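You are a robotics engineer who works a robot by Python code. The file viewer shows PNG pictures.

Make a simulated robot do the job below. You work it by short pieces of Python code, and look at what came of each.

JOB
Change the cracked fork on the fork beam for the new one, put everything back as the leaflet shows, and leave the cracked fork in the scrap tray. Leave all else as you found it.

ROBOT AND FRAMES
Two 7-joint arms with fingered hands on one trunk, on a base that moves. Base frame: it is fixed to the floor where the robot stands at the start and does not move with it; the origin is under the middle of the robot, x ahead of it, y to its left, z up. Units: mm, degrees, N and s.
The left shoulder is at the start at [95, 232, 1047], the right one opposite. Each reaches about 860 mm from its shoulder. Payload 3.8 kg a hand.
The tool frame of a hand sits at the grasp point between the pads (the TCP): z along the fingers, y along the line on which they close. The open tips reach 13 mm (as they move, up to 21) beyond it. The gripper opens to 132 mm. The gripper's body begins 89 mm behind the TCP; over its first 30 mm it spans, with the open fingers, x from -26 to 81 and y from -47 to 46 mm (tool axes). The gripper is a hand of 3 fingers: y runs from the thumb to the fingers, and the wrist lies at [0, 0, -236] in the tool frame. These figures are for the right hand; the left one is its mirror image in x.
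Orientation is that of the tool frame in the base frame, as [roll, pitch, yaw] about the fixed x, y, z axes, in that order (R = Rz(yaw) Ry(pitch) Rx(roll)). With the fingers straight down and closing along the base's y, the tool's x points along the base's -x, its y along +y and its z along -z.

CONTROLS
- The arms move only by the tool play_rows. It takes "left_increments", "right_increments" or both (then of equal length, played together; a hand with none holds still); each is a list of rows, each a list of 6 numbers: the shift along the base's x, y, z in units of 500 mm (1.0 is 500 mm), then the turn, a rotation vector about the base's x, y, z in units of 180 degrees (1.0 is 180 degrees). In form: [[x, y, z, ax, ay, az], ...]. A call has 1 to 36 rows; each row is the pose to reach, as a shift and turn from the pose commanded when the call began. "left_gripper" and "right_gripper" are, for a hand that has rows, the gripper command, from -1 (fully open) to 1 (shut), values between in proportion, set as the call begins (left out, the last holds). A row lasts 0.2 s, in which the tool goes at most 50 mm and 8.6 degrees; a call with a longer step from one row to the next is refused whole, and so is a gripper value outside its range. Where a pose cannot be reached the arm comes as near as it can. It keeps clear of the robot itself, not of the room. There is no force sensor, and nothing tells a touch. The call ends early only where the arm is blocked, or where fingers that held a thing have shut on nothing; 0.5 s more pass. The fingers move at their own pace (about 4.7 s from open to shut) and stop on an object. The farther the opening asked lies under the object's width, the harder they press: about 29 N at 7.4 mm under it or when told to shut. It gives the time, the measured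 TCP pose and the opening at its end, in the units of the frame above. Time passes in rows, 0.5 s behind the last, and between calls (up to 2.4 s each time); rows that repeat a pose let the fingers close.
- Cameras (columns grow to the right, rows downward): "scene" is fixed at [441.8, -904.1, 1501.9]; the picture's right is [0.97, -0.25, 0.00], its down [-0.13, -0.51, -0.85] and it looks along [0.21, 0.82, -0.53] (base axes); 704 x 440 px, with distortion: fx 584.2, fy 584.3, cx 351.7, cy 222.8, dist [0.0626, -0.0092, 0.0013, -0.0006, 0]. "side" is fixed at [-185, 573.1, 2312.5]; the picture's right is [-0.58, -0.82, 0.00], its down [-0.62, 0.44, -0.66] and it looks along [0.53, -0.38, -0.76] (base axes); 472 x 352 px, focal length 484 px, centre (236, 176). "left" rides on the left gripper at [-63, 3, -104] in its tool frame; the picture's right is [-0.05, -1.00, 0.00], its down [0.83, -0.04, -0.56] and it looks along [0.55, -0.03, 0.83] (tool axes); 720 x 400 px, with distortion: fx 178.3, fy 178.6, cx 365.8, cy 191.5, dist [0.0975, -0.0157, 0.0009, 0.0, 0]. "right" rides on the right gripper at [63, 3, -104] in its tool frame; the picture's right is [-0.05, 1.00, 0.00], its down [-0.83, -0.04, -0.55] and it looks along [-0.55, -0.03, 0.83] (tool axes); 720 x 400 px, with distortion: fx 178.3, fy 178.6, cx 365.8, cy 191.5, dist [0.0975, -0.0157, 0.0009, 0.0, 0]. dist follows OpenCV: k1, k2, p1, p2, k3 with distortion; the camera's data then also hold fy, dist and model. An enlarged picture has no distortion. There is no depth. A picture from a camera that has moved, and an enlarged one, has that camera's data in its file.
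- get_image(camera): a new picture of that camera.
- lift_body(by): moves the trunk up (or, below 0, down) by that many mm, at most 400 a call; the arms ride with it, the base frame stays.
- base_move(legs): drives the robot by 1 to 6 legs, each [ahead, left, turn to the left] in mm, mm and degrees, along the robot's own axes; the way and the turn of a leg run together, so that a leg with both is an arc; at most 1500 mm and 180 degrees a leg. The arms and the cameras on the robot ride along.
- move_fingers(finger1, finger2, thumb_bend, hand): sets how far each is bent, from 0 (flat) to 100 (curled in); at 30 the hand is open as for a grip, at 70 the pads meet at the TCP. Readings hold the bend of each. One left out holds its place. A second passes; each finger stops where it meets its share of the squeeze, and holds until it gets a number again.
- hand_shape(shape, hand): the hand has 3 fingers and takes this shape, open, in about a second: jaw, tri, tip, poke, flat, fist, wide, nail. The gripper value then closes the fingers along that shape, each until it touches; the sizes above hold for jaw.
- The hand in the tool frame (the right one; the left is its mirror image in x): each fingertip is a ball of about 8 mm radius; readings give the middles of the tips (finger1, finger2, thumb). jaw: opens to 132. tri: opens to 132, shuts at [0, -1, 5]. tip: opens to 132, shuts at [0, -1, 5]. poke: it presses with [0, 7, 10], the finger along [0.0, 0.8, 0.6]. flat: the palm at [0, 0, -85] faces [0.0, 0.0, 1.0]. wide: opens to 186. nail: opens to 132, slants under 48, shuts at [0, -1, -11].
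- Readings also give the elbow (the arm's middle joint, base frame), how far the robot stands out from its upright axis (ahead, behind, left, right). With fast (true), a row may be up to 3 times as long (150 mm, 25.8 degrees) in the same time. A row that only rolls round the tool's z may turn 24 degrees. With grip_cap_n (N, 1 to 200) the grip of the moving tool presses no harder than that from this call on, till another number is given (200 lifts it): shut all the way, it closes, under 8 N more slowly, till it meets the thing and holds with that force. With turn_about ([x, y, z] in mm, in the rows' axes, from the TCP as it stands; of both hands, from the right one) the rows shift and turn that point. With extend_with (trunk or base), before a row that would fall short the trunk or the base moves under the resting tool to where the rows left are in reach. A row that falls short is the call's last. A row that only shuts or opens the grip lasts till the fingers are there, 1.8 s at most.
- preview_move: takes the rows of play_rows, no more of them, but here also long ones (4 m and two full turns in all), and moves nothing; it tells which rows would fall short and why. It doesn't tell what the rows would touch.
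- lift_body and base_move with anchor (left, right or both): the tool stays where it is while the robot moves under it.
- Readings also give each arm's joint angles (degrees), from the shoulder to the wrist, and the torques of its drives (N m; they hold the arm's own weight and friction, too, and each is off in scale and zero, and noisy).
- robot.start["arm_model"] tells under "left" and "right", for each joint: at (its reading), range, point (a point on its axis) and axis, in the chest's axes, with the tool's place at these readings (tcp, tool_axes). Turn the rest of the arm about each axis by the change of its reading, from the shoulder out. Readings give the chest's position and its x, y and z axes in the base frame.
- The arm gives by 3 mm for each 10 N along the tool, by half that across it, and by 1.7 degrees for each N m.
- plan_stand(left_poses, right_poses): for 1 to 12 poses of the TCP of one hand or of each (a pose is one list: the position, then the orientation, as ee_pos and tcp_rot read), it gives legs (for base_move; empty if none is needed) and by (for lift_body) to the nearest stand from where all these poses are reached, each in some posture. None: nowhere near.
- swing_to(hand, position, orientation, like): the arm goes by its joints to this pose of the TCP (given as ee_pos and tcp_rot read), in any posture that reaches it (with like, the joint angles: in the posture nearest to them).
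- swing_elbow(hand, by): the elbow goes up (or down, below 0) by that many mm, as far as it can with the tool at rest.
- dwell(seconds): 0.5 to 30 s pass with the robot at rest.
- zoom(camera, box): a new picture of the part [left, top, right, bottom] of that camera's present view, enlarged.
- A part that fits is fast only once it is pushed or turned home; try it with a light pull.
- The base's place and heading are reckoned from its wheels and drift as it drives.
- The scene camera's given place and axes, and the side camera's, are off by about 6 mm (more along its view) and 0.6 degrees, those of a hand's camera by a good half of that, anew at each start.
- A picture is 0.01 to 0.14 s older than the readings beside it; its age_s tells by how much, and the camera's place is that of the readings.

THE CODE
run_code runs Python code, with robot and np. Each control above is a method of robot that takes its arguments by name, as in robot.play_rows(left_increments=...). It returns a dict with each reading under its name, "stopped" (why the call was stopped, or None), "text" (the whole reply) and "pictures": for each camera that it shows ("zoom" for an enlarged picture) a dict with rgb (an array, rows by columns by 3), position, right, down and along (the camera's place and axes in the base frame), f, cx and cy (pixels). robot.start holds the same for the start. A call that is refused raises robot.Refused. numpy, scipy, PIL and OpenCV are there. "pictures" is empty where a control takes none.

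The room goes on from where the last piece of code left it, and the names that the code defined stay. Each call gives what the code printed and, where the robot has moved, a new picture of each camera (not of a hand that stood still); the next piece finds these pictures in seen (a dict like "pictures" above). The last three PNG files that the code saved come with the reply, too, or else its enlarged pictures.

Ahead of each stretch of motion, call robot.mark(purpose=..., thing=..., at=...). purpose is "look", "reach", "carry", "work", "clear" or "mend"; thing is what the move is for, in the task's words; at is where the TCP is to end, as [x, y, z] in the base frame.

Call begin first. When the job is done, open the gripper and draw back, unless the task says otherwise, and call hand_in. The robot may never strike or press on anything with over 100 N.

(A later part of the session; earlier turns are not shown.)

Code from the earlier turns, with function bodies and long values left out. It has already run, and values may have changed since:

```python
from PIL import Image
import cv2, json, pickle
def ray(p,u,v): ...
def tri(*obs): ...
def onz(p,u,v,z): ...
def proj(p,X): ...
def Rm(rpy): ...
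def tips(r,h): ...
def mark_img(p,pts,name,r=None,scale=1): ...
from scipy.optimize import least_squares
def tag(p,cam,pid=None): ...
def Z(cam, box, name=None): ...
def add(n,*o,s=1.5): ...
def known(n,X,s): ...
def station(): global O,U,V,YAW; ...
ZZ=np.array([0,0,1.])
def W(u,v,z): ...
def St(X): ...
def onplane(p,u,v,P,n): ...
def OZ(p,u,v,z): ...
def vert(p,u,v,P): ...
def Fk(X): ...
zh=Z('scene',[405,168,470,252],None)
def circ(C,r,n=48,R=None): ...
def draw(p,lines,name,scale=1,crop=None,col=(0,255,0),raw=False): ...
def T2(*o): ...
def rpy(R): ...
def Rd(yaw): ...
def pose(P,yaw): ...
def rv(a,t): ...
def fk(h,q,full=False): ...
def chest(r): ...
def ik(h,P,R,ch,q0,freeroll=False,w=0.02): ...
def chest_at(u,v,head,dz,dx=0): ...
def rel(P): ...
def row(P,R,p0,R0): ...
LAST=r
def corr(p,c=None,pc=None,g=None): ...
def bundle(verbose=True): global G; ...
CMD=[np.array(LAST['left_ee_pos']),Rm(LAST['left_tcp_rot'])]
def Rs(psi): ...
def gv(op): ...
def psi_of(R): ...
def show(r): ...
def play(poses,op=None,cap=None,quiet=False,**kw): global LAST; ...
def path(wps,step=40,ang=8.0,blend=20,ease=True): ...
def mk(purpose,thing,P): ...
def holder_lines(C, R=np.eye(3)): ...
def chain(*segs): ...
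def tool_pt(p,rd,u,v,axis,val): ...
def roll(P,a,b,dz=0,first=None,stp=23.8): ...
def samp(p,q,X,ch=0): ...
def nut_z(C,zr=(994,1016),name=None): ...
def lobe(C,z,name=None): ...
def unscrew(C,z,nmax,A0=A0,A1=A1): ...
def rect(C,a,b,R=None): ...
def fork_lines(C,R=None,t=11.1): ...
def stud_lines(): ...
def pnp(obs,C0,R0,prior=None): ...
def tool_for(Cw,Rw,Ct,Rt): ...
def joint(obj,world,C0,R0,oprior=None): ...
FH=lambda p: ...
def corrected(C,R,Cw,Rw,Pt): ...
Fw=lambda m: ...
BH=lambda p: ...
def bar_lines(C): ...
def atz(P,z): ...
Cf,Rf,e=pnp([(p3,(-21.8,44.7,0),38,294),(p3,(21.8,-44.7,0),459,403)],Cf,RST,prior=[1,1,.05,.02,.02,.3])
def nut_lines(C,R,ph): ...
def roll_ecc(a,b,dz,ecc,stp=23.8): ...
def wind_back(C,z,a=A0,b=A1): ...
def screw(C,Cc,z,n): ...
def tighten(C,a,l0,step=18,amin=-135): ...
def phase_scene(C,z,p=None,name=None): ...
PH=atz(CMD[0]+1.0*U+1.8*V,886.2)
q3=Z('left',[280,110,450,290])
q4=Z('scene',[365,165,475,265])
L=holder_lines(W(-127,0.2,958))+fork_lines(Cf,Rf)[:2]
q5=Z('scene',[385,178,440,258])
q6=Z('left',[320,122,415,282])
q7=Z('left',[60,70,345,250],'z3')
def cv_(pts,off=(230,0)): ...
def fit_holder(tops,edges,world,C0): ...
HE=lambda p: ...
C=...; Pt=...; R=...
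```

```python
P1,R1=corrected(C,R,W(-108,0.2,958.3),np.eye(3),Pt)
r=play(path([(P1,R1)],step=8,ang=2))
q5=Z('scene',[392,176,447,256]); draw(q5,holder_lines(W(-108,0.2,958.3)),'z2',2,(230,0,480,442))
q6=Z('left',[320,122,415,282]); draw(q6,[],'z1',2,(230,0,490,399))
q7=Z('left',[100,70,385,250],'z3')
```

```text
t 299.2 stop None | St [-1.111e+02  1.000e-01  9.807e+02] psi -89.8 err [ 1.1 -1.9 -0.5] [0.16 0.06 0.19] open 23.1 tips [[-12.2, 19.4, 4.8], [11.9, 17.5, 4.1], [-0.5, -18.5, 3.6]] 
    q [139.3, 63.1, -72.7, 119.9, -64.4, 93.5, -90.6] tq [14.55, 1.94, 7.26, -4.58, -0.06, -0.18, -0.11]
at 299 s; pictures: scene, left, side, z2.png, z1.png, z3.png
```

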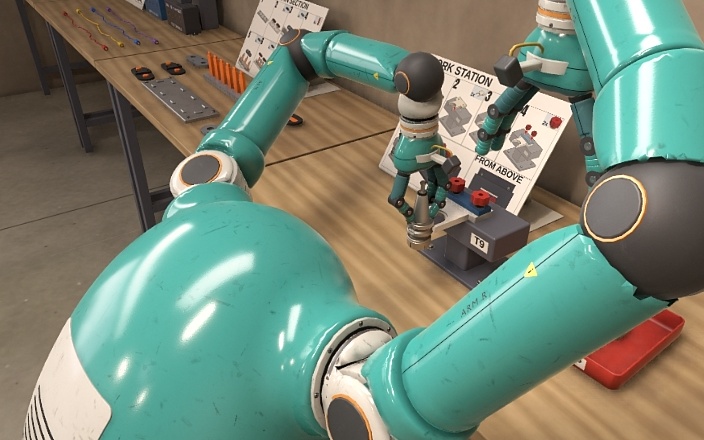

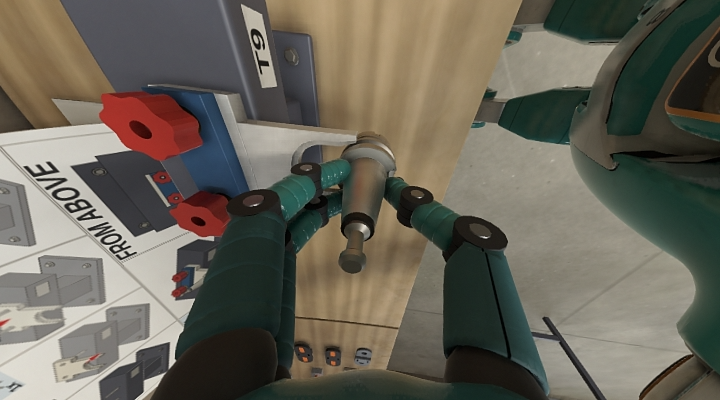

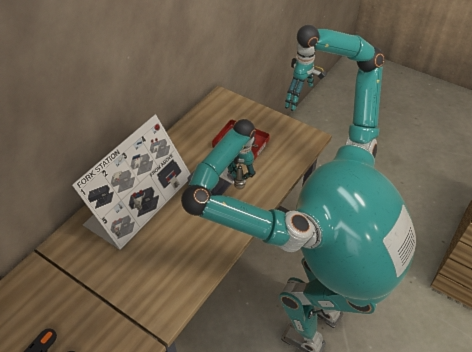

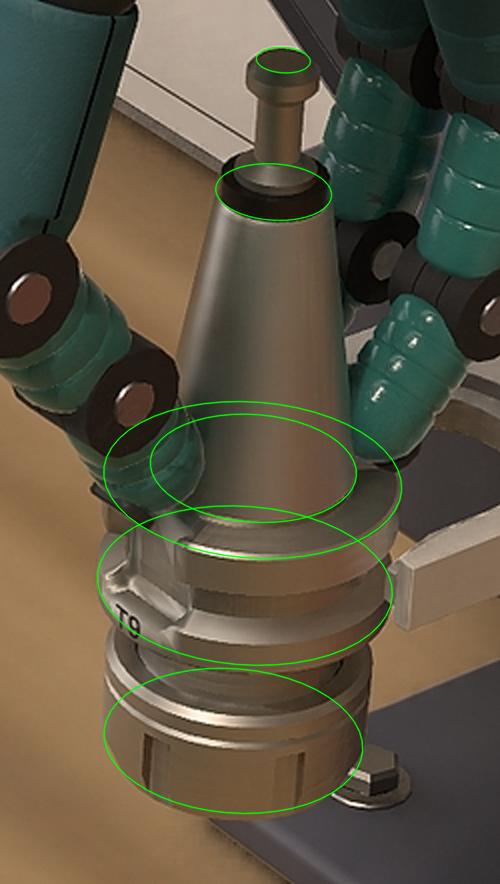

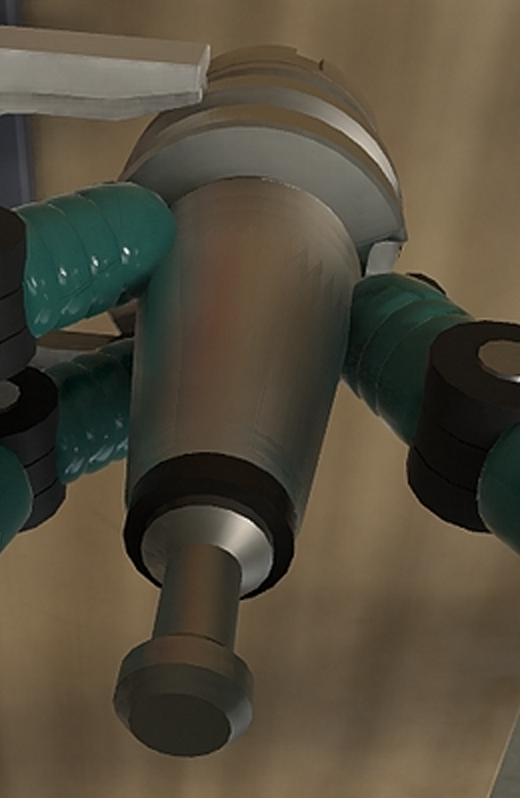

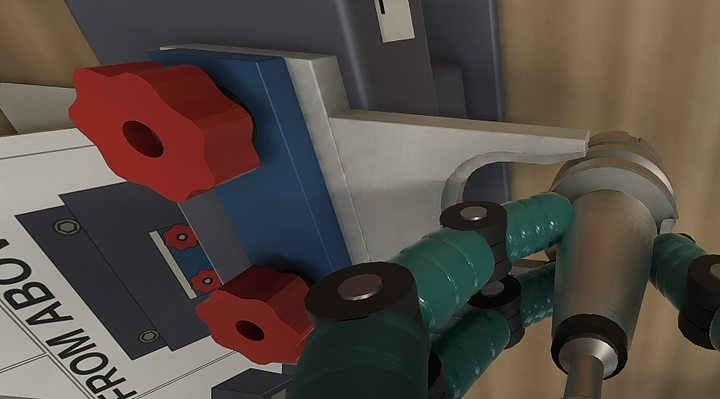

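```python
C,R,Pt=fit_holder([(q5,cv_([(283,62)])[0]),(q6,cv_([(180,725)])[0])],
 [(q5,0,cv_([(245,519),(280,520),(320,512),(350,494)])),(q5,1,cv_([(200,550),(260,557),(320,551),(375,527)])),(q5,2,cv_([(103,742),(130,788),(235,818),(300,806),(355,768)]))]+HE(q6),
 [(q7,W(0,-29.85,995.8),143,139),(q7,W(0,29.85,995.8),250,331),(q7,Fw((-21.8,-44.7,0)),309,59),(q7,Fw((-21.8,-29.1,0)),328,117)],W(-108,0,958))
dv=np.clip(0.2-St(C)[1],-1,1); dz=np.clip(958.3-C[2],-1,1)
mk('work','tool holder',W(-78,0.5,981))
PI=CMD[0]+dv*V+dz*ZZ; u0=St(C)[0]
r=play(path([(PI+4*U,R1),(PI+(-91-u0)*U,R1)],step=4,blend=1))
q5=Z('scene',[400,172,455,252]); draw(q5,holder_lines(W(-91,0.2,958.2)),'z2',2,(230,0,480,442))
q6=Z('left',[320,122,415,282]); draw(q6,[],'z1',2,(230,0,490,399))
```

```text
groove [-1.087e+02 -2.000e-01  9.584e+02] tilt about u,v [0.12 0.17] tcp [-110.9    1.   981.2] prof [[969.5, 16.1], [967.0, 22.3], [917.5, 20.4]] maxres 2.2
t 300.7 stop None | St [-93.2   2.2 980.2] psi -89.8 err [ 1.3 -0.2 -0.9] [0.22 0.19 0.19] open 23.1 tips [[-12.2, 19.4, 4.8], [11.9, 17.5, 4.1], [-0.5, -18.5, 3.6]] 
    q [139.2, 62.8, -74.3, 116.6, -65.5, 93.5, -93.9] tq [14.22, 2.02, 7.43, -4.7, -0.03, -0.11, -0.17]
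at 301 s; pictures: scene, left, side, z2.png, z1.png
```

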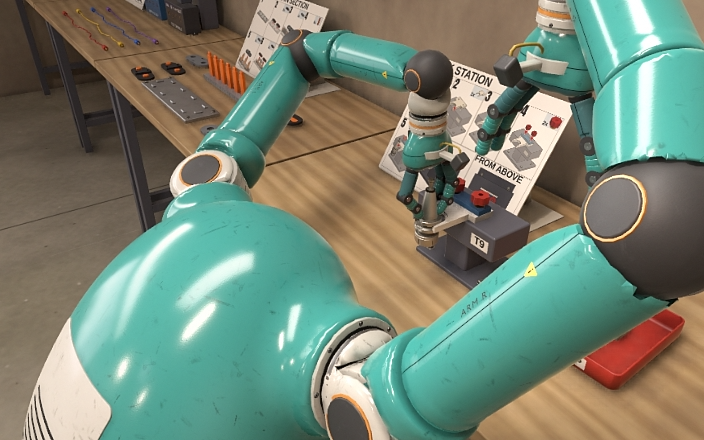

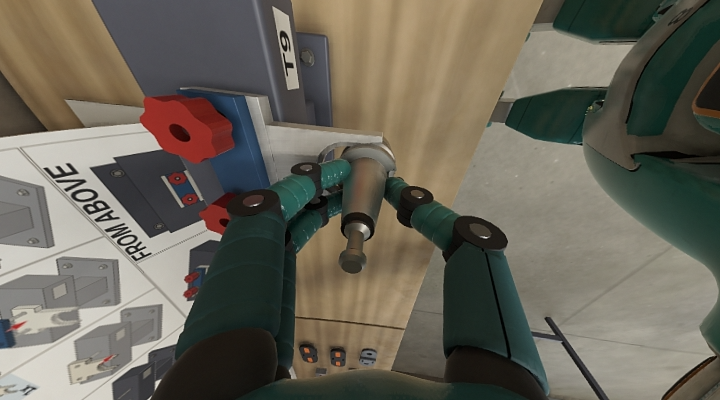

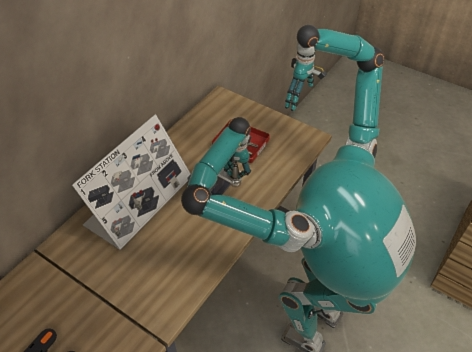

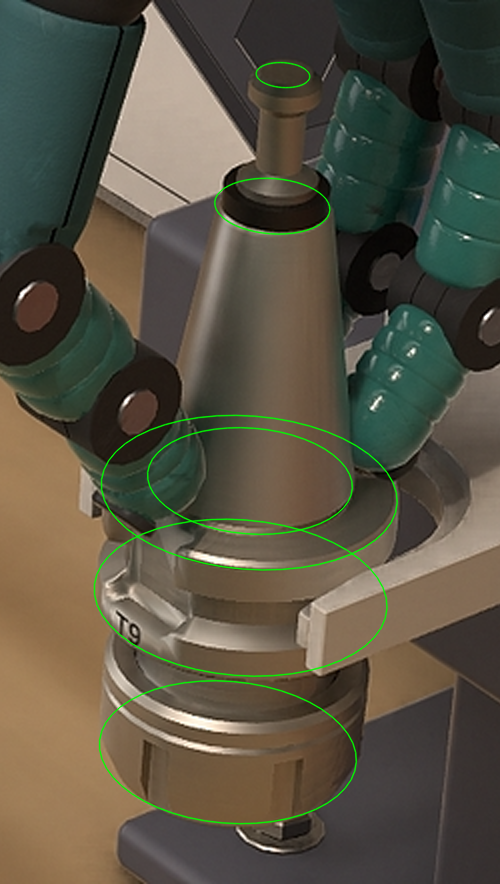

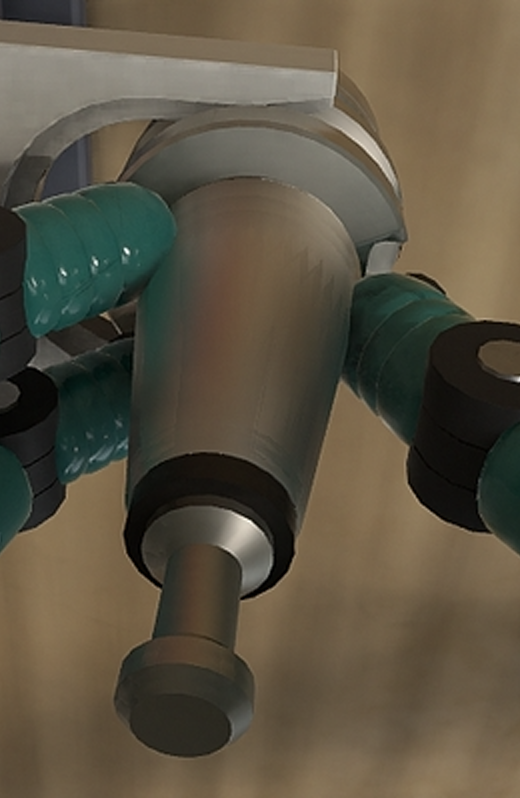

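```python
P91=CMD[0].copy()
r=play(path([(P91+18.5*U,R1)],step=3))
q5=Z('scene',[405,168,470,252]); draw(q5,holder_lines(W(-75.5,0.3,958)),'z2',2,(200,0,500,442)); draw(zh,holder_lines(W(-75.5,0.3,958)),'z3',2,(200,0,500,442))
q6=Z('left',[320,122,415,282]); draw(q6,[],'z1',2,(230,0,490,399))
```

```text
t 302.7 stop None | St [-77.9   1.6 981.3] psi -90.0 err [-1.9 -0.8  0.2] [ 0.09  0.25 -0.01] open 23.1 tips [[-12.2, 19.4, 4.8], [12.1, 16.1, 3.8], [-0.5, -18.5, 3.6]] 
    q [138.3, 61.9, -74.5, 113.1, -66.5, 94.4, -96.6] tq [15.0, 2.9, 7.69, -5.98, -1.17, -0.3, -0.19]
at 303 s; pictures: scene, left, side, z2.png, z3.png, z1.png
```

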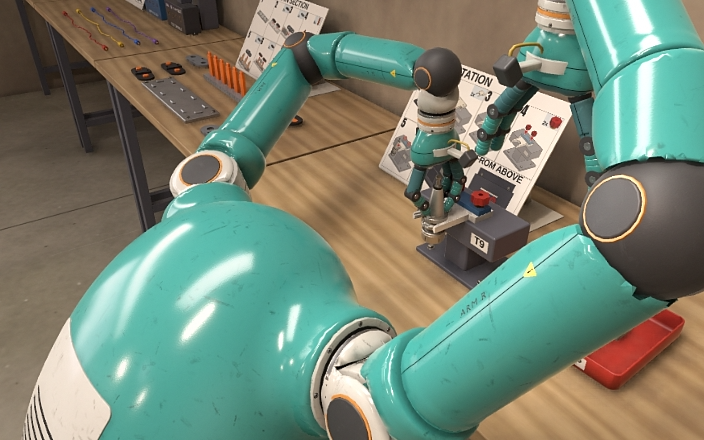

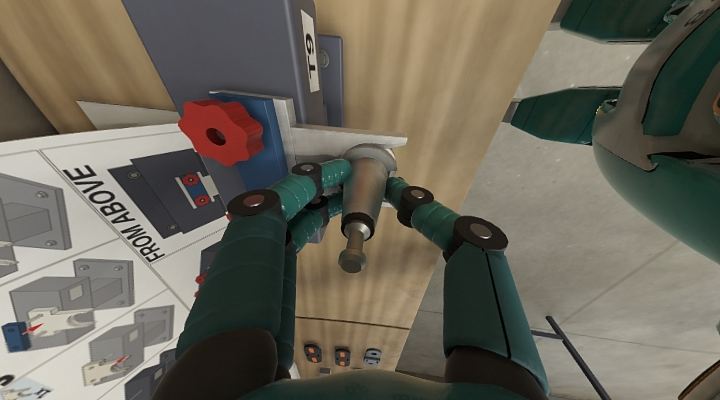

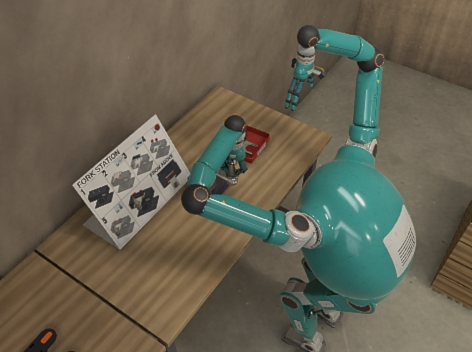

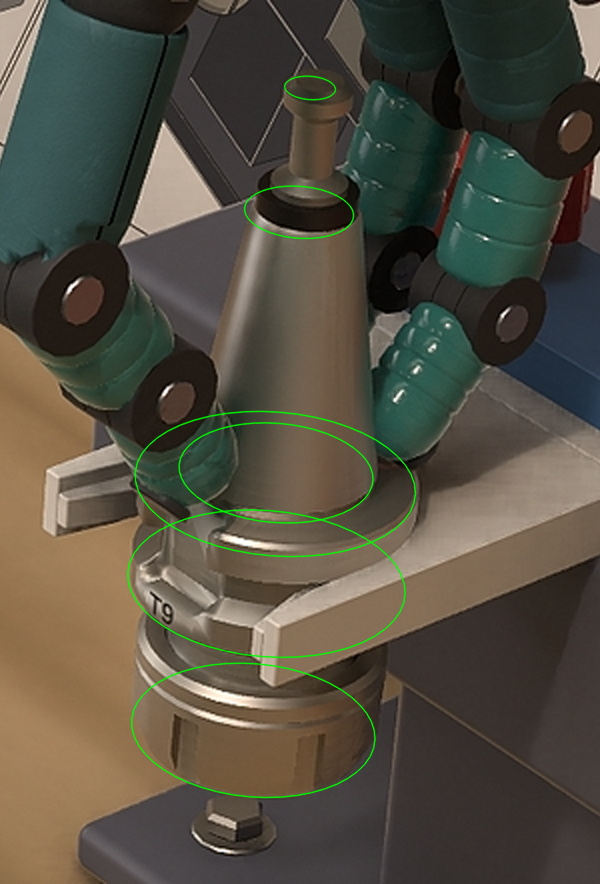

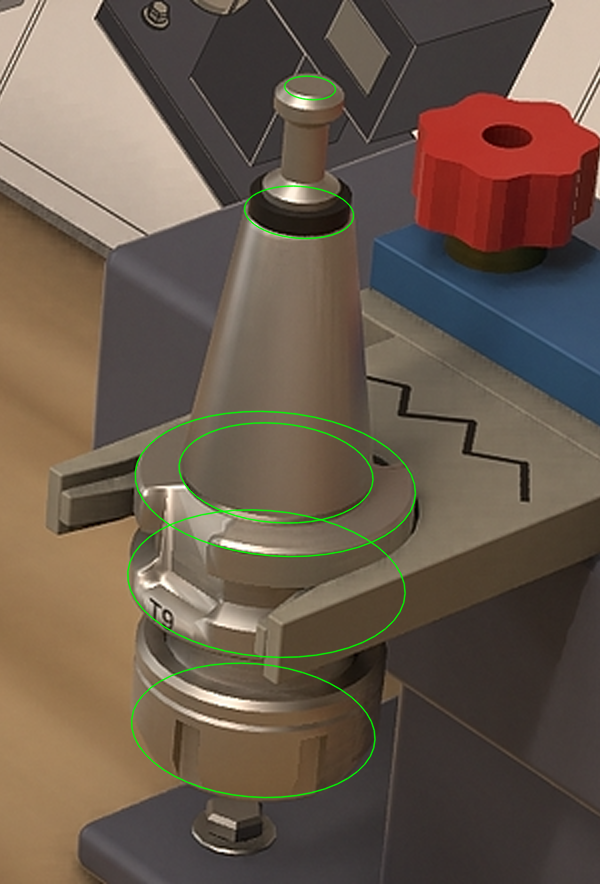

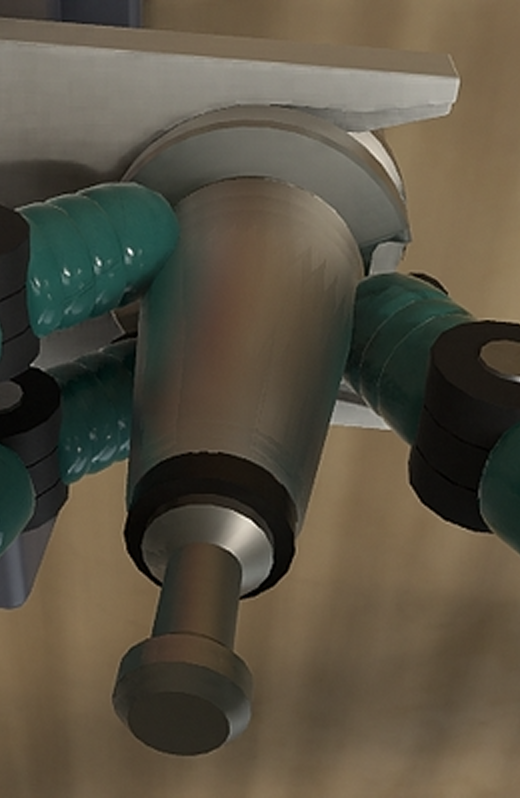

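```python
r=play(path([(P91+12.8*U-0.3*ZZ,R1)],step=2.5))
q5=Z('scene',[405,168,470,252]); draw(q5,holder_lines(W(-75.5,0.3,958)),'z2',2,(200,0,500,442))
q6=Z('left',[320,122,415,282]); draw(q6,[],'z1',2,(230,0,490,399))
```

```text
t 303.6 stop None | St [-80.9   2.2 979.8] psi -89.9 err [ 0.8 -0.2 -1. ] [ 0.23 -0.12  0.09] open 23.0 tips [[-12.2, 19.4, 4.8], [12.1, 16.1, 3.8], [-0.5, -18.5, 3.6]] 
    q [138.3, 62.2, -74.2, 114.4, -66.5, 94.1, -95.7] tq [15.01, 2.87, 7.56, -4.3, 0.05, -0.19, -0.11]
at 304 s; pictures: scene, left, side, z2.png, z1.png
```

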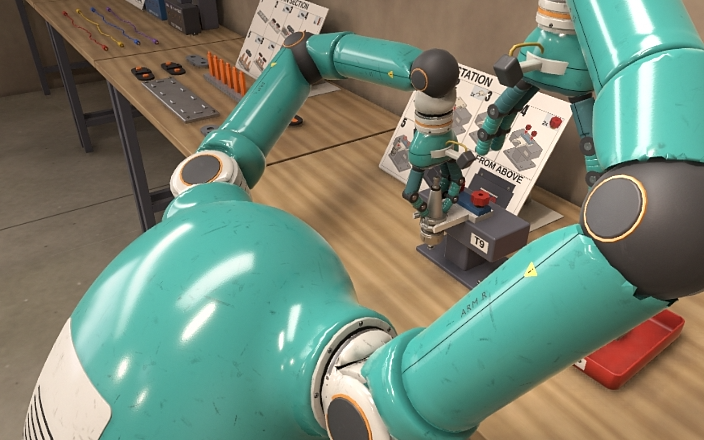

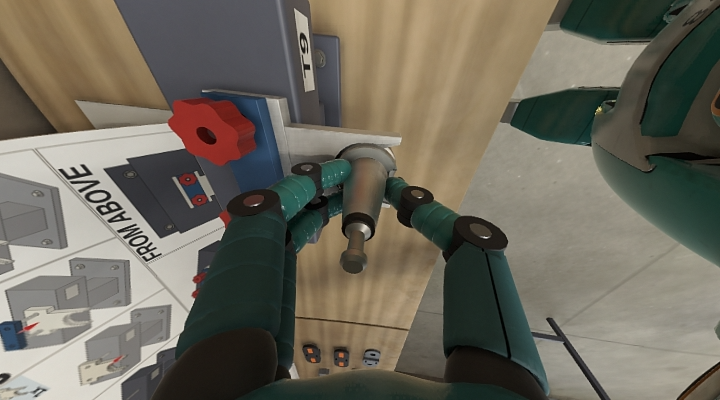

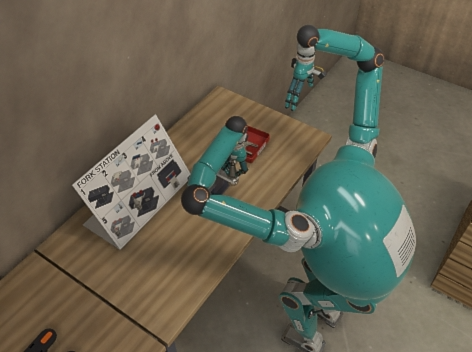

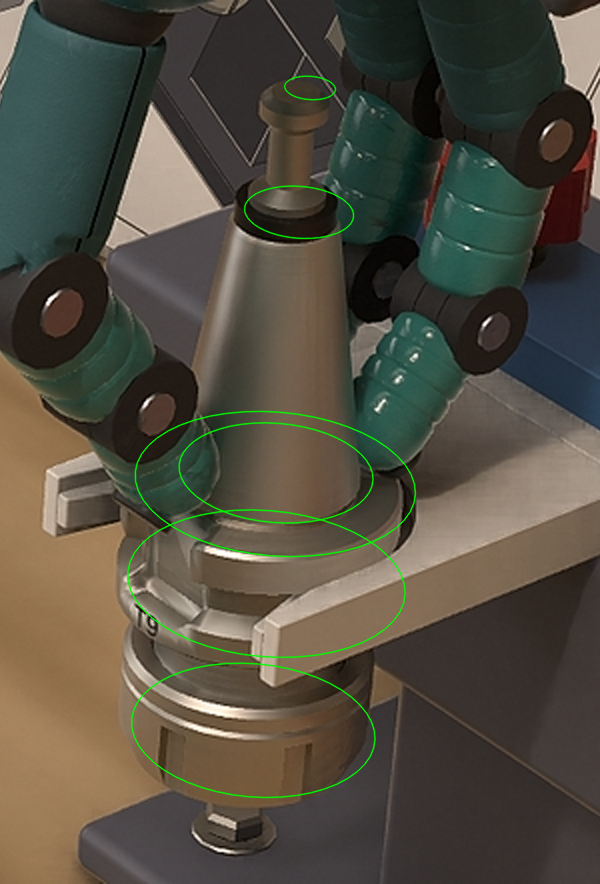

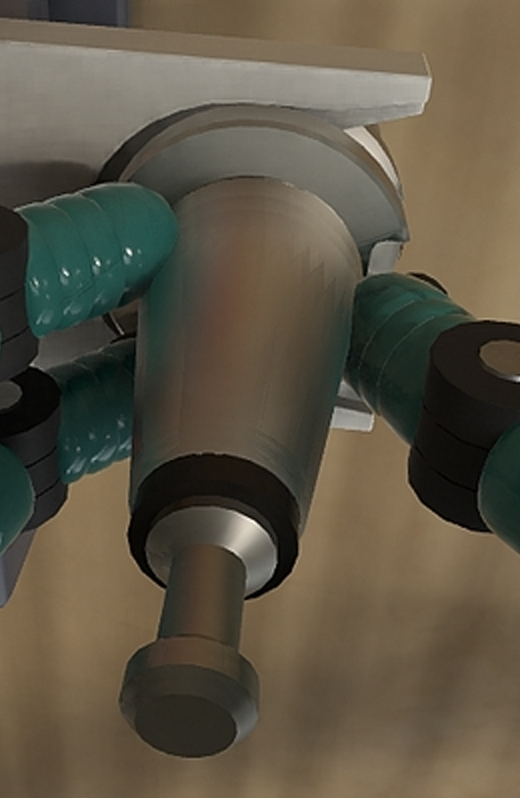

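```python
r=play(path([(P91+24.5*U-0.8*ZZ,R1)],step=2.5))
q5=Z('scene',[405,168,470,252]); draw(q5,holder_lines(W(-75.5,0.3,958)),'z2',2,(200,0,500,442))
q6=Z('left',[320,122,415,282]); draw(q6,[],'z1',2,(230,0,490,399))
```

```text
t 305.1 stop None | St [-75.9   1.9 981.6] psi -90.0 err [-5.9 -0.5  1.3] [-0.01  0.53 -0.01] open 22.6 tips [[-12.4, 17.2, 3.4], [13.1, 14.9, 3.7], [0.2, -19.6, 4.1]] 
    q [137.9, 61.7, -74.3, 112.5, -66.7, 94.7, -97.3] tq [14.25, 4.55, 7.37, -7.25, -2.49, -0.51, -0.19]
at 305 s; pictures: scene, left, side, z2.png, z1.png
```

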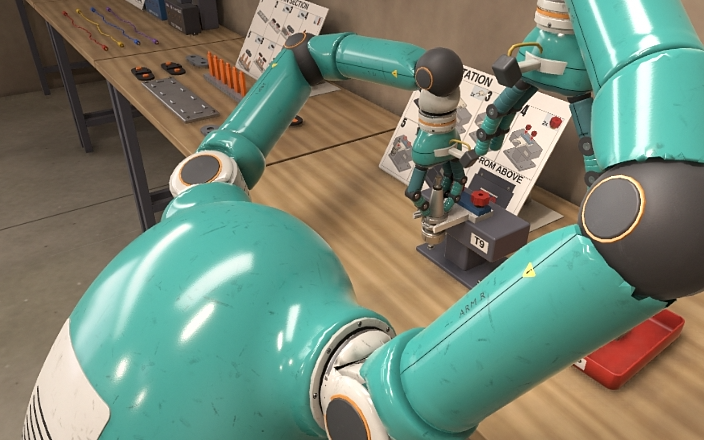

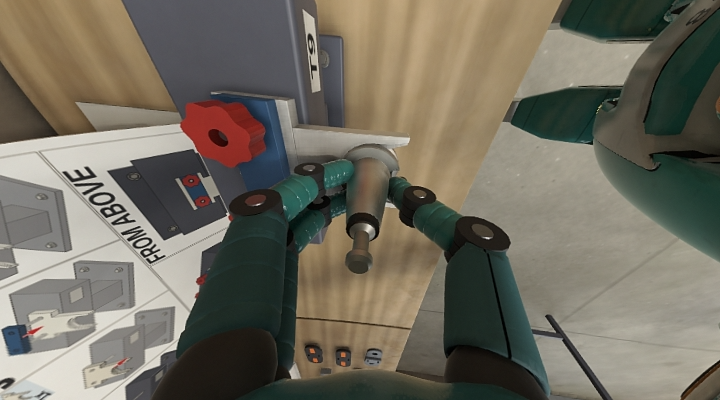

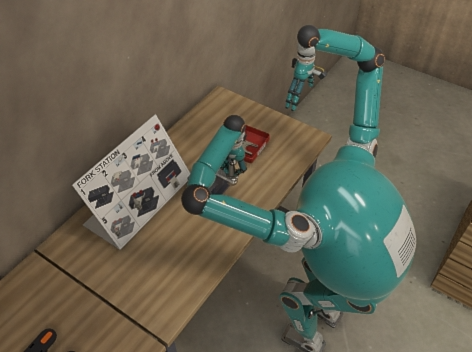

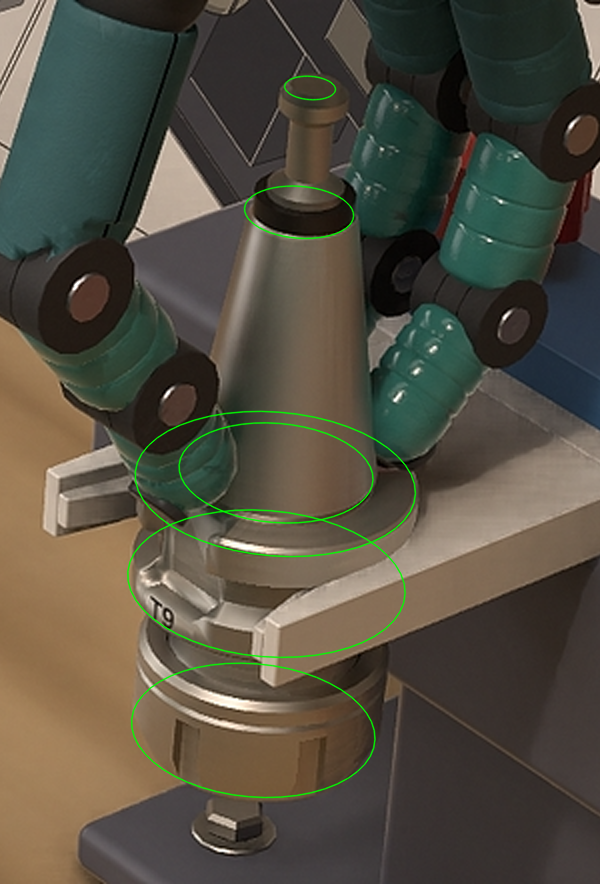

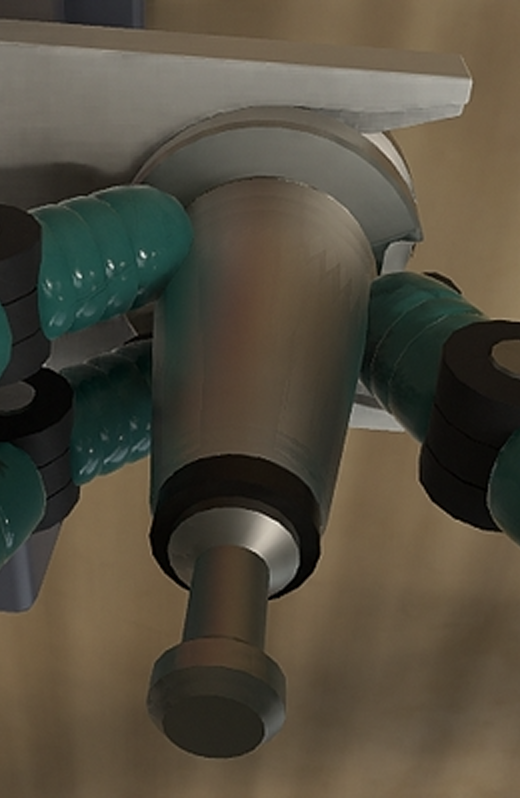

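```python
r=play(path([(P91+12.8*U-0.5*ZZ,R1)],step=3))
q5=Z('scene',[405,168,470,252]); draw(q5,holder_lines(W(-75.5,0.3,958)),'z2',2,(200,0,500,442))
q6=Z('left',[320,122,415,282]); draw(q6,[],'z1',2,(230,0,490,399))
```

```text
t 306.4 stop None | St [-82.5   2.4 980.7] psi -89.8 err [-0.8  0.   0.1] [ 0.2  -0.03  0.19] open 22.6 tips [[-11.8, 17.6, 4.2], [11.1, 14.9, 4.2], [-0.5, -18.9, 2.9]] 
    q [138.1, 62.2, -73.8, 114.5, -66.6, 94.4, -95.5] tq [14.39, 2.72, 7.19, -3.88, 0.22, -0.17, -0.12]
at 306 s; pictures: scene, left, side, z2.png, z1.png
```

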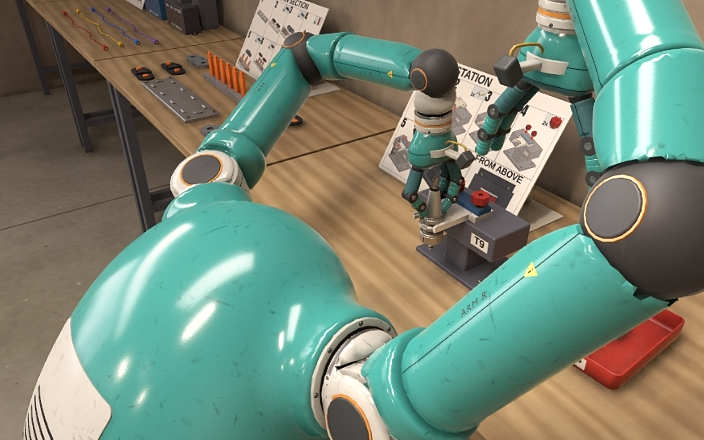

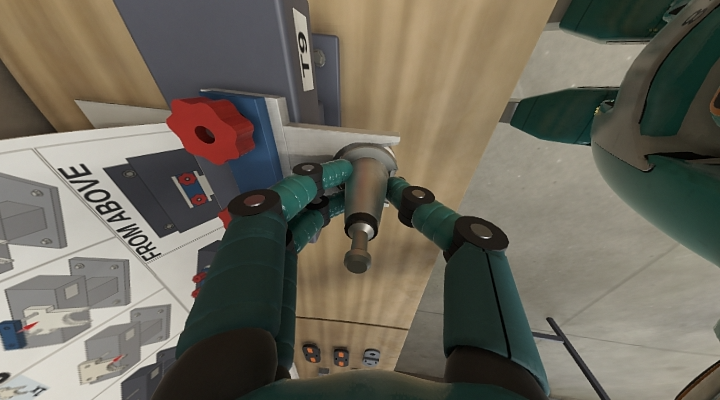

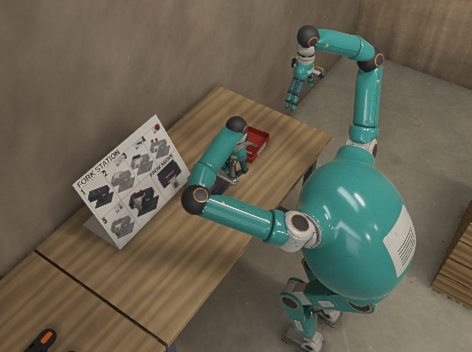

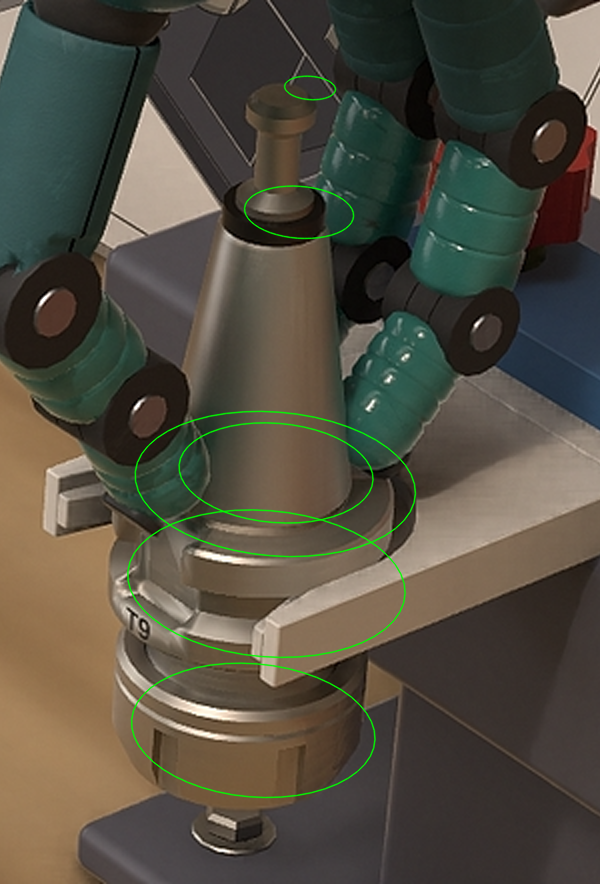

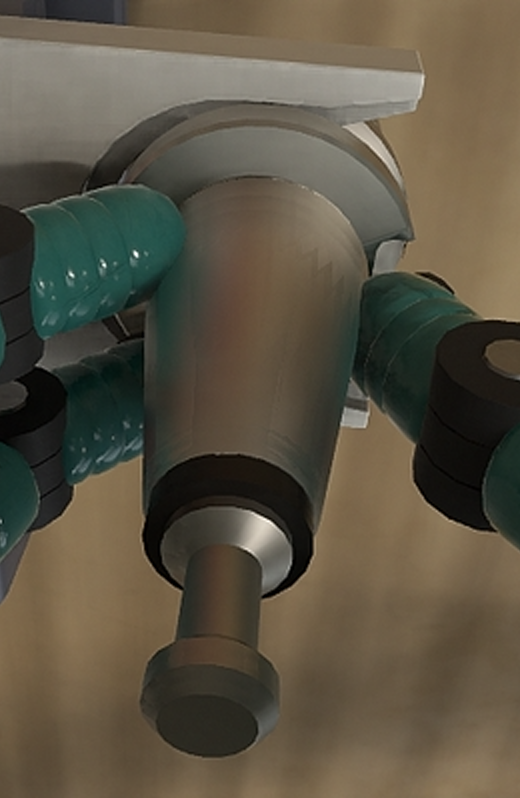

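```python
r=play(chain(([(P91-8*U-0.2*ZZ,R1)],dict(step=7)),([(P91+14*U-0.4*ZZ,R1)],dict(step=5,ease=False)),([(P91+24.5*U-0.8*ZZ,R1)],dict(step=2.5,ease=False))))
def look_h(n):
    q5=Z('scene',[405,168,470,252]); draw(q5,holder_lines(W(-75.5,0.3,958)),'ta',2,(200,0,500,442))
    q6=Z('left',[320,122,415,282]); draw(q6,[],'tb',2,(230,0,490,399))
    A,B=np.array(Image.open('ta.png')),np.array(Image.open('tb.png')); import os; os.remove('ta.png'); os.remove('tb.png')
    Image.fromarray(np.concatenate([A[:798],B],1)).save(n+'.png')
look_h('z1')
r=play(path([(P91+18.3*U-0.8*ZZ,R1)],step=3))
look_h('z2')
```

```text
t 309.6 stop None | St [-8.450e+01  1.000e-01  9.858e+02] psi -90.3 err [-14.5  -2.3   5.5] [-0.41  1.34 -0.33] open 25.2 tips [[-12.0, 7.8, 3.1], [11.7, 4.8, 0.5], [0.6, -29.1, 4.9]] 
    q [138.7, 61.8, -74.4, 112.4, -64.9, 94.9, -97.3] tq [11.47, 5.9, 3.69, -11.09, -7.42, -0.92, -0.25]
t 310.6 stop None | St [-8.630e+01 -2.000e-01  9.839e+02] psi -90.0 err [-10.1  -2.6   3.6] [-0.12  1.13 -0.02] open 25.3 tips [[-11.7, 8.8, 2.0], [12.0, 6.3, 0.7], [0.0, -28.3, 3.7]] 
    q [138.8, 61.9, -74.2, 113.3, -65.1, 94.7, -96.5] tq [12.34, 5.06, 4.5, -8.12, -4.92, -0.76, -0.16]
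at 311 s; pictures: scene, left, side, z1.png, z2.png
```

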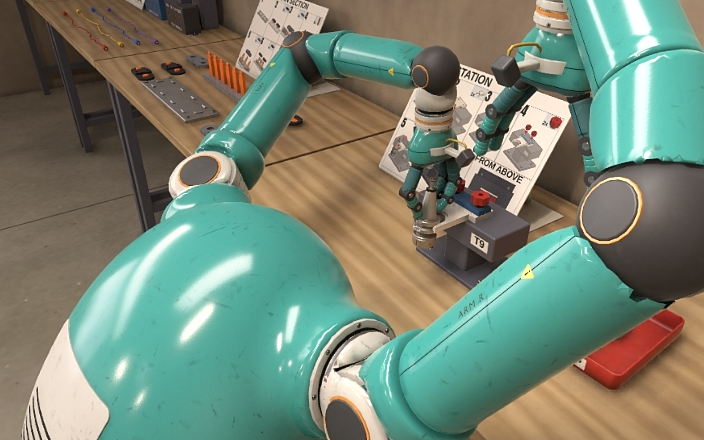

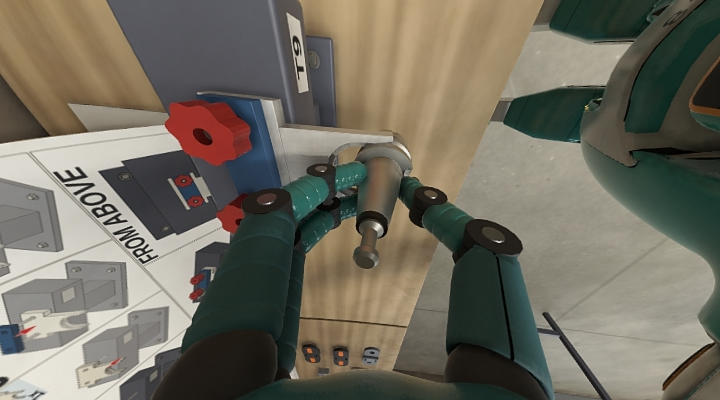

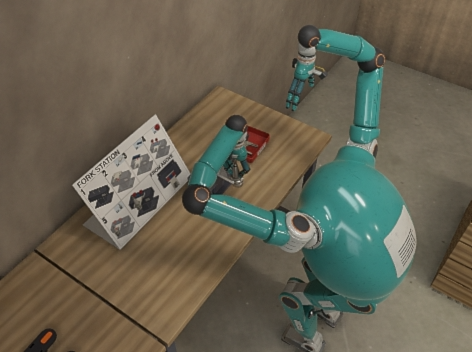

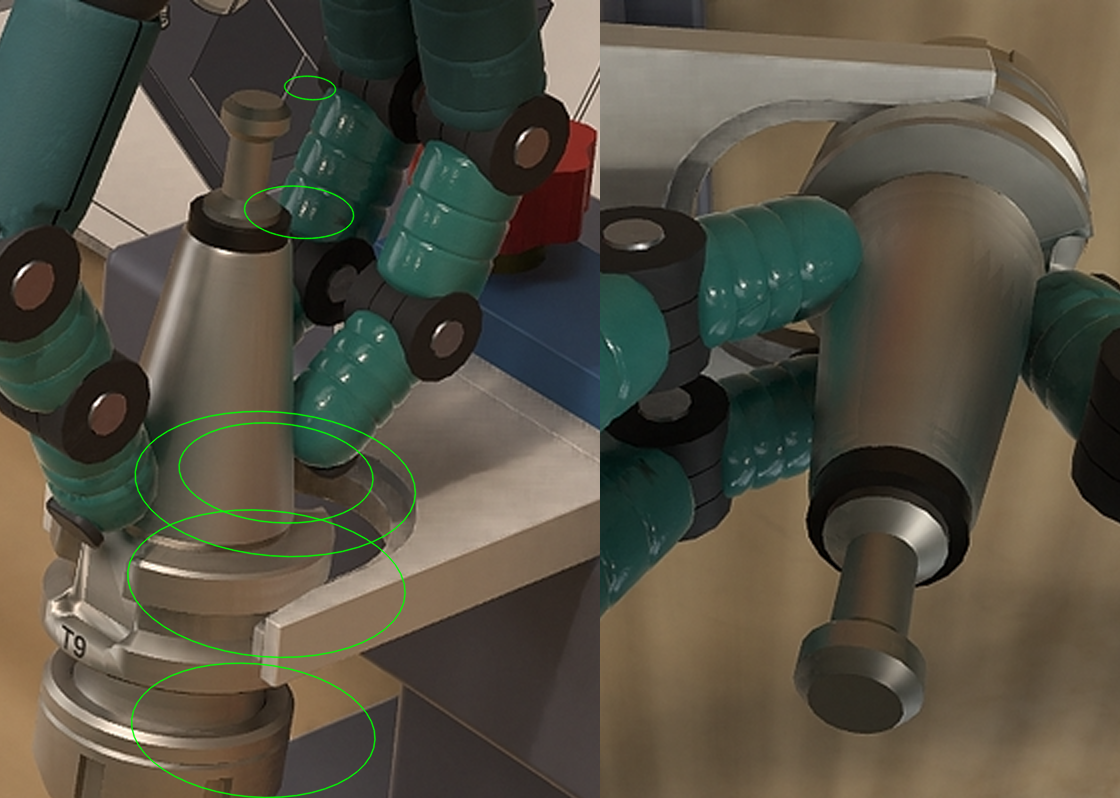

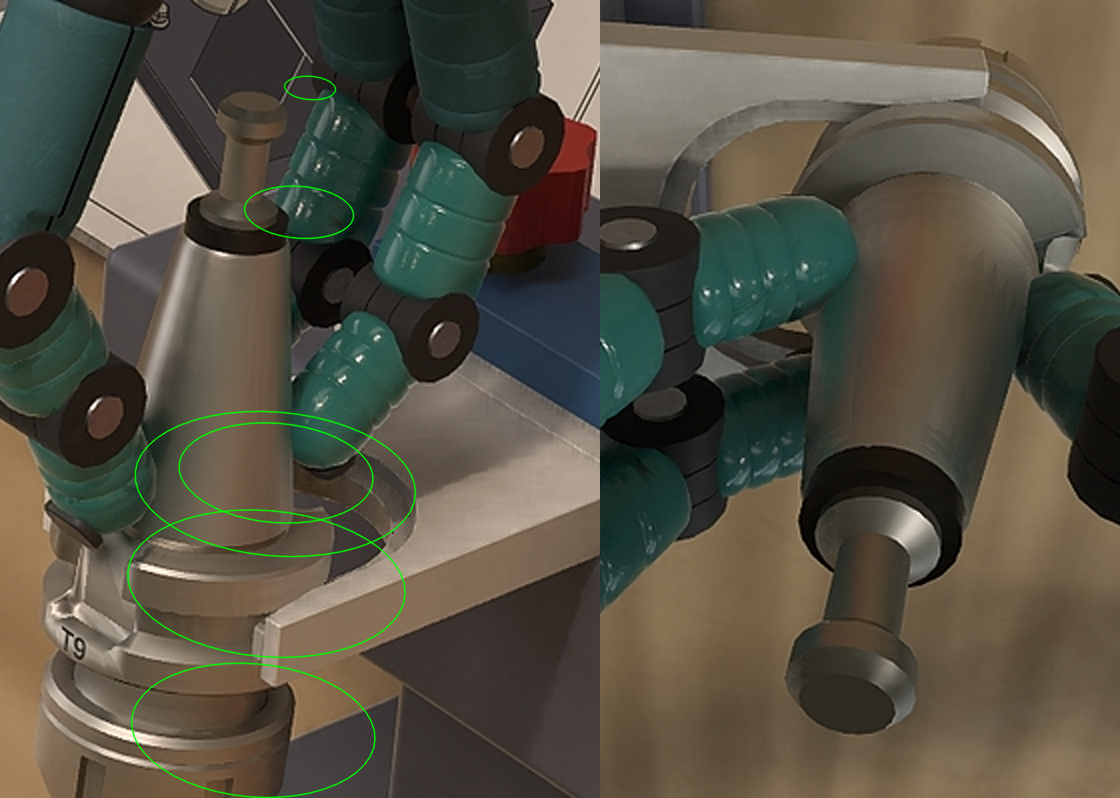

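```python
mk('mend','tool holder',P91-10*U)
r=play(path([(P91-10*U+0.5*ZZ,R1)],step=4))
q5=Z('scene',[392,176,447,256]); draw(q5,[],'z2',2,(230,0,480,442))
q6=Z('left',[330,122,425,282]); draw(q6,[],'z1',2,(230,0,490,399))
q7=Z('left',[100,70,385,250],'z3')
```

```text
t 312.9 stop None | St [-104.7    2.5  979.5] psi -89.7 err [-0.2  0.1 -2.1] [ 0.2  -0.03  0.29] open 24.6 tips [[-11.7, 14.5, 3.7], [12.7, 12.3, 2.1], [0.0, -21.5, 2.2]] 
    q [139.2, 63.1, -73.1, 118.7, -64.9, 93.7, -91.8] tq [13.97, 1.68, 7.65, -4.96, 0.02, -0.37, -0.17]
at 313 s; pictures: scene, left, side, z2.png, z1.png, z3.png
```

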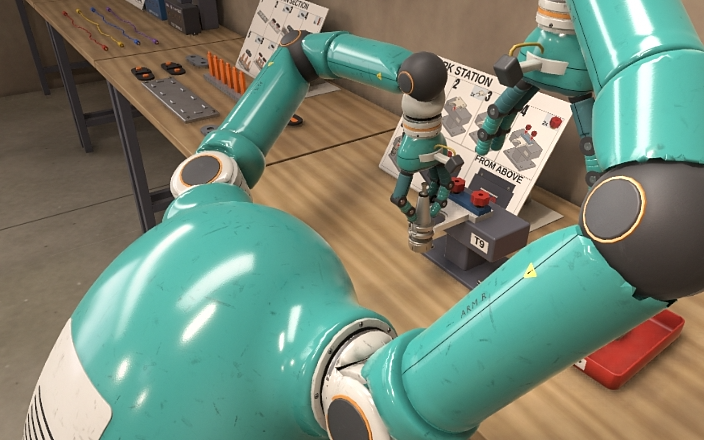

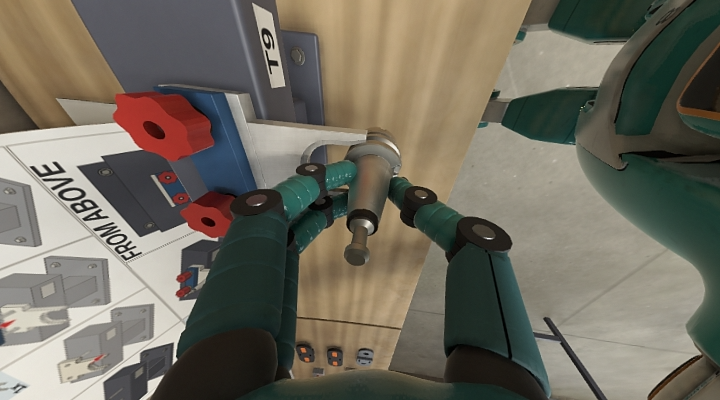

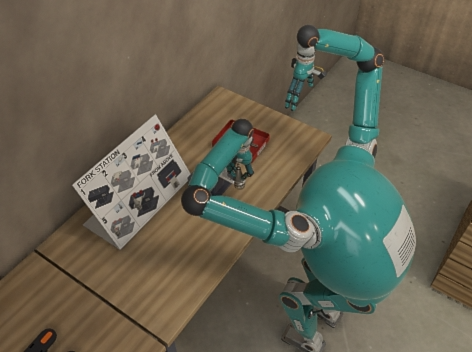

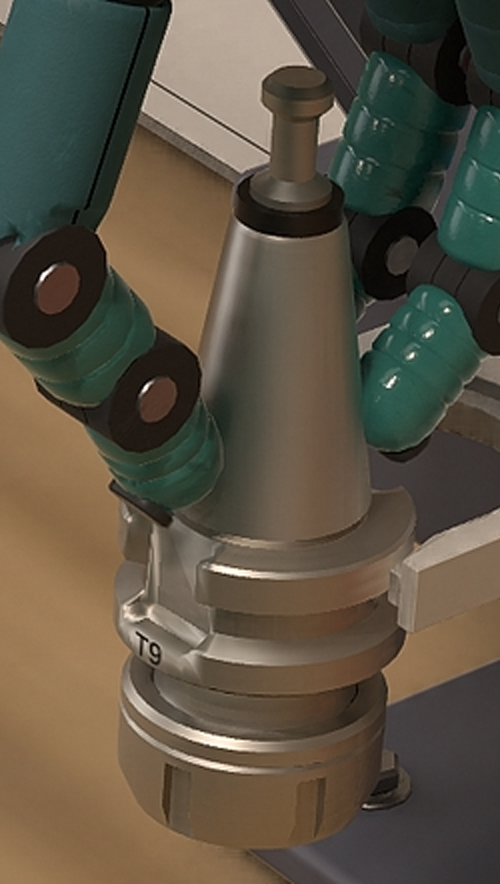

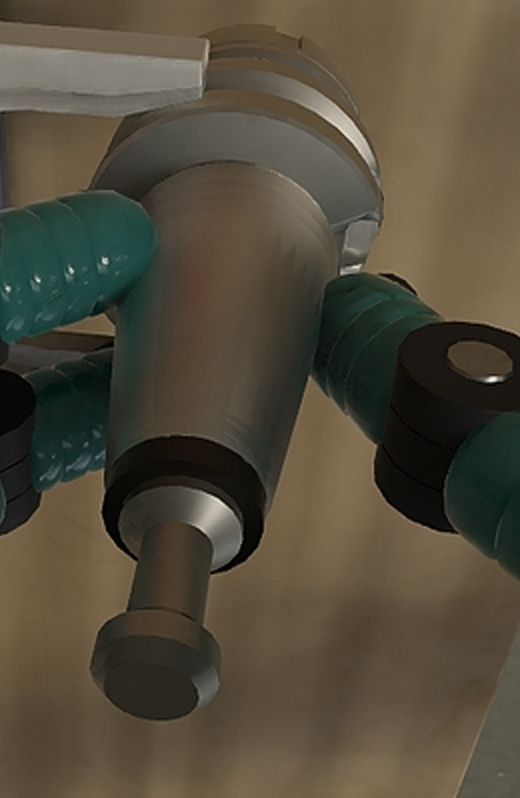

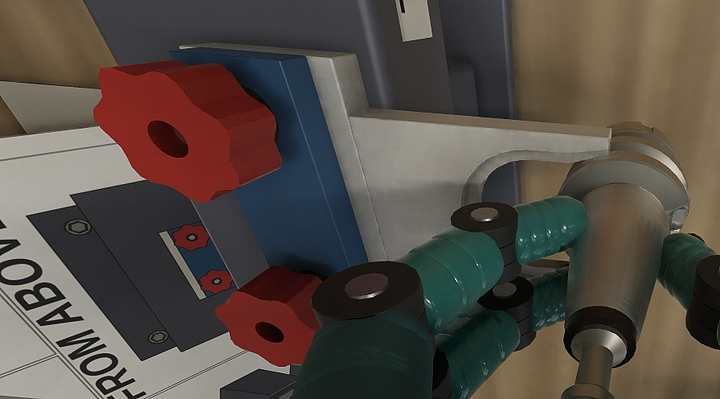

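```python
HE=lambda p:[(p,0,cv_([(150,190),(190,167),(235,161),(285,174),(325,212)])),(p,1,cv_([(112,165),(170,121),(235,111),(300,128),(355,175)])),(p,2,cv_([(215,31),(255,25),(315,48),(345,82)]))]
C,R,Pt=fit_holder([(q5,cv_([(299,79)])[0]),(q6,cv_([(151,689)])[0])],
 [(q5,0,cv_([(225,531),(260,539),(295,540),(335,533),(365,513)])),(q5,1,cv_([(220,570),(280,579),(340,573),(390,549)])),(q5,2,cv_([(119,768),(150,817),(255,848),(320,838),(372,797)]))]+HE(q6),
 [(q7,W(0,-29.85,995.8),168,139),(q7,W(0,29.85,995.8),270,332),(q7,Fw((-21.8,-44.7,0)),330,58),(q7,Fw((-21.8,-29.1,0)),349,117)],W(-105,0,955))
draw(q5,holder_lines(C,R),'z2',2,(230,0,480,442))
```

```text
groove [-106.1   -1.4  953.3] tilt about u,v [-2.03  1.96] tcp [-102.9    2.4  979.4] prof [[969.7, 16.1], [966.7, 22.2], [916.8, 20.1]] maxres 2.3
at 313 s; pictures: z2.png
```

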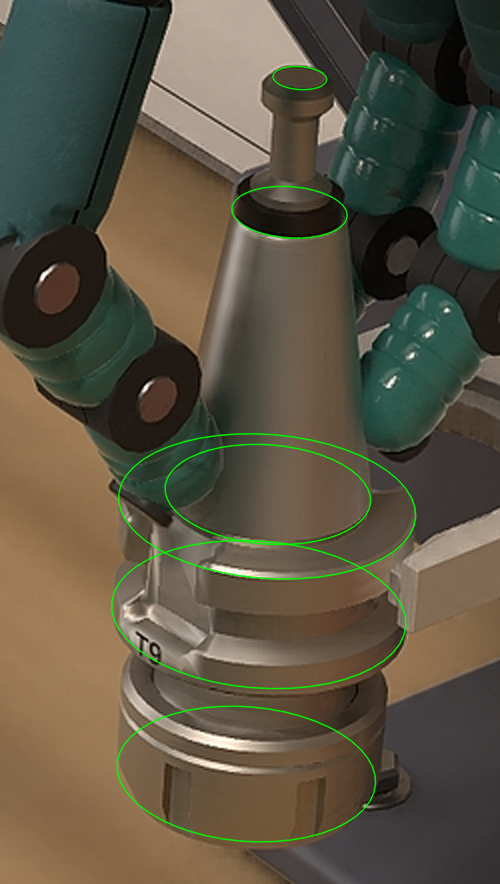

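```python
P1,R1=corrected(C,R,W(-106,0.2,958.3),np.eye(3),Pt)
r=play(path([(P1,R1)],step=3,ang=1.5))
q5=Z('scene',[392,176,447,256]); draw(q5,holder_lines(W(-106,0.2,958.3)),'z2',2,(230,0,480,442))
q6=Z('left',[330,122,425,282]); draw(q6,[],'z1',2,(230,0,490,399))
q7=Z('left',[100,70,385,250],'z3')
```

```text
t 313.7 stop None | St [-106.    2.  985.] psi -90.0 err [-0.7 -1.1 -1.8] [0.14 0.02 0.18] open 24.5 tips [[-11.7, 14.5, 3.7], [12.7, 12.3, 2.1], [0.0, -21.5, 2.2]] 
    q [141.3, 62.1, -74.3, 119.1, -65.5, 94.6, -90.6] tq [14.1, 2.14, 7.42, -4.65, -0.09, -0.02, -0.12]
at 314 s; pictures: scene, left, side, z2.png, z1.png, z3.png
```

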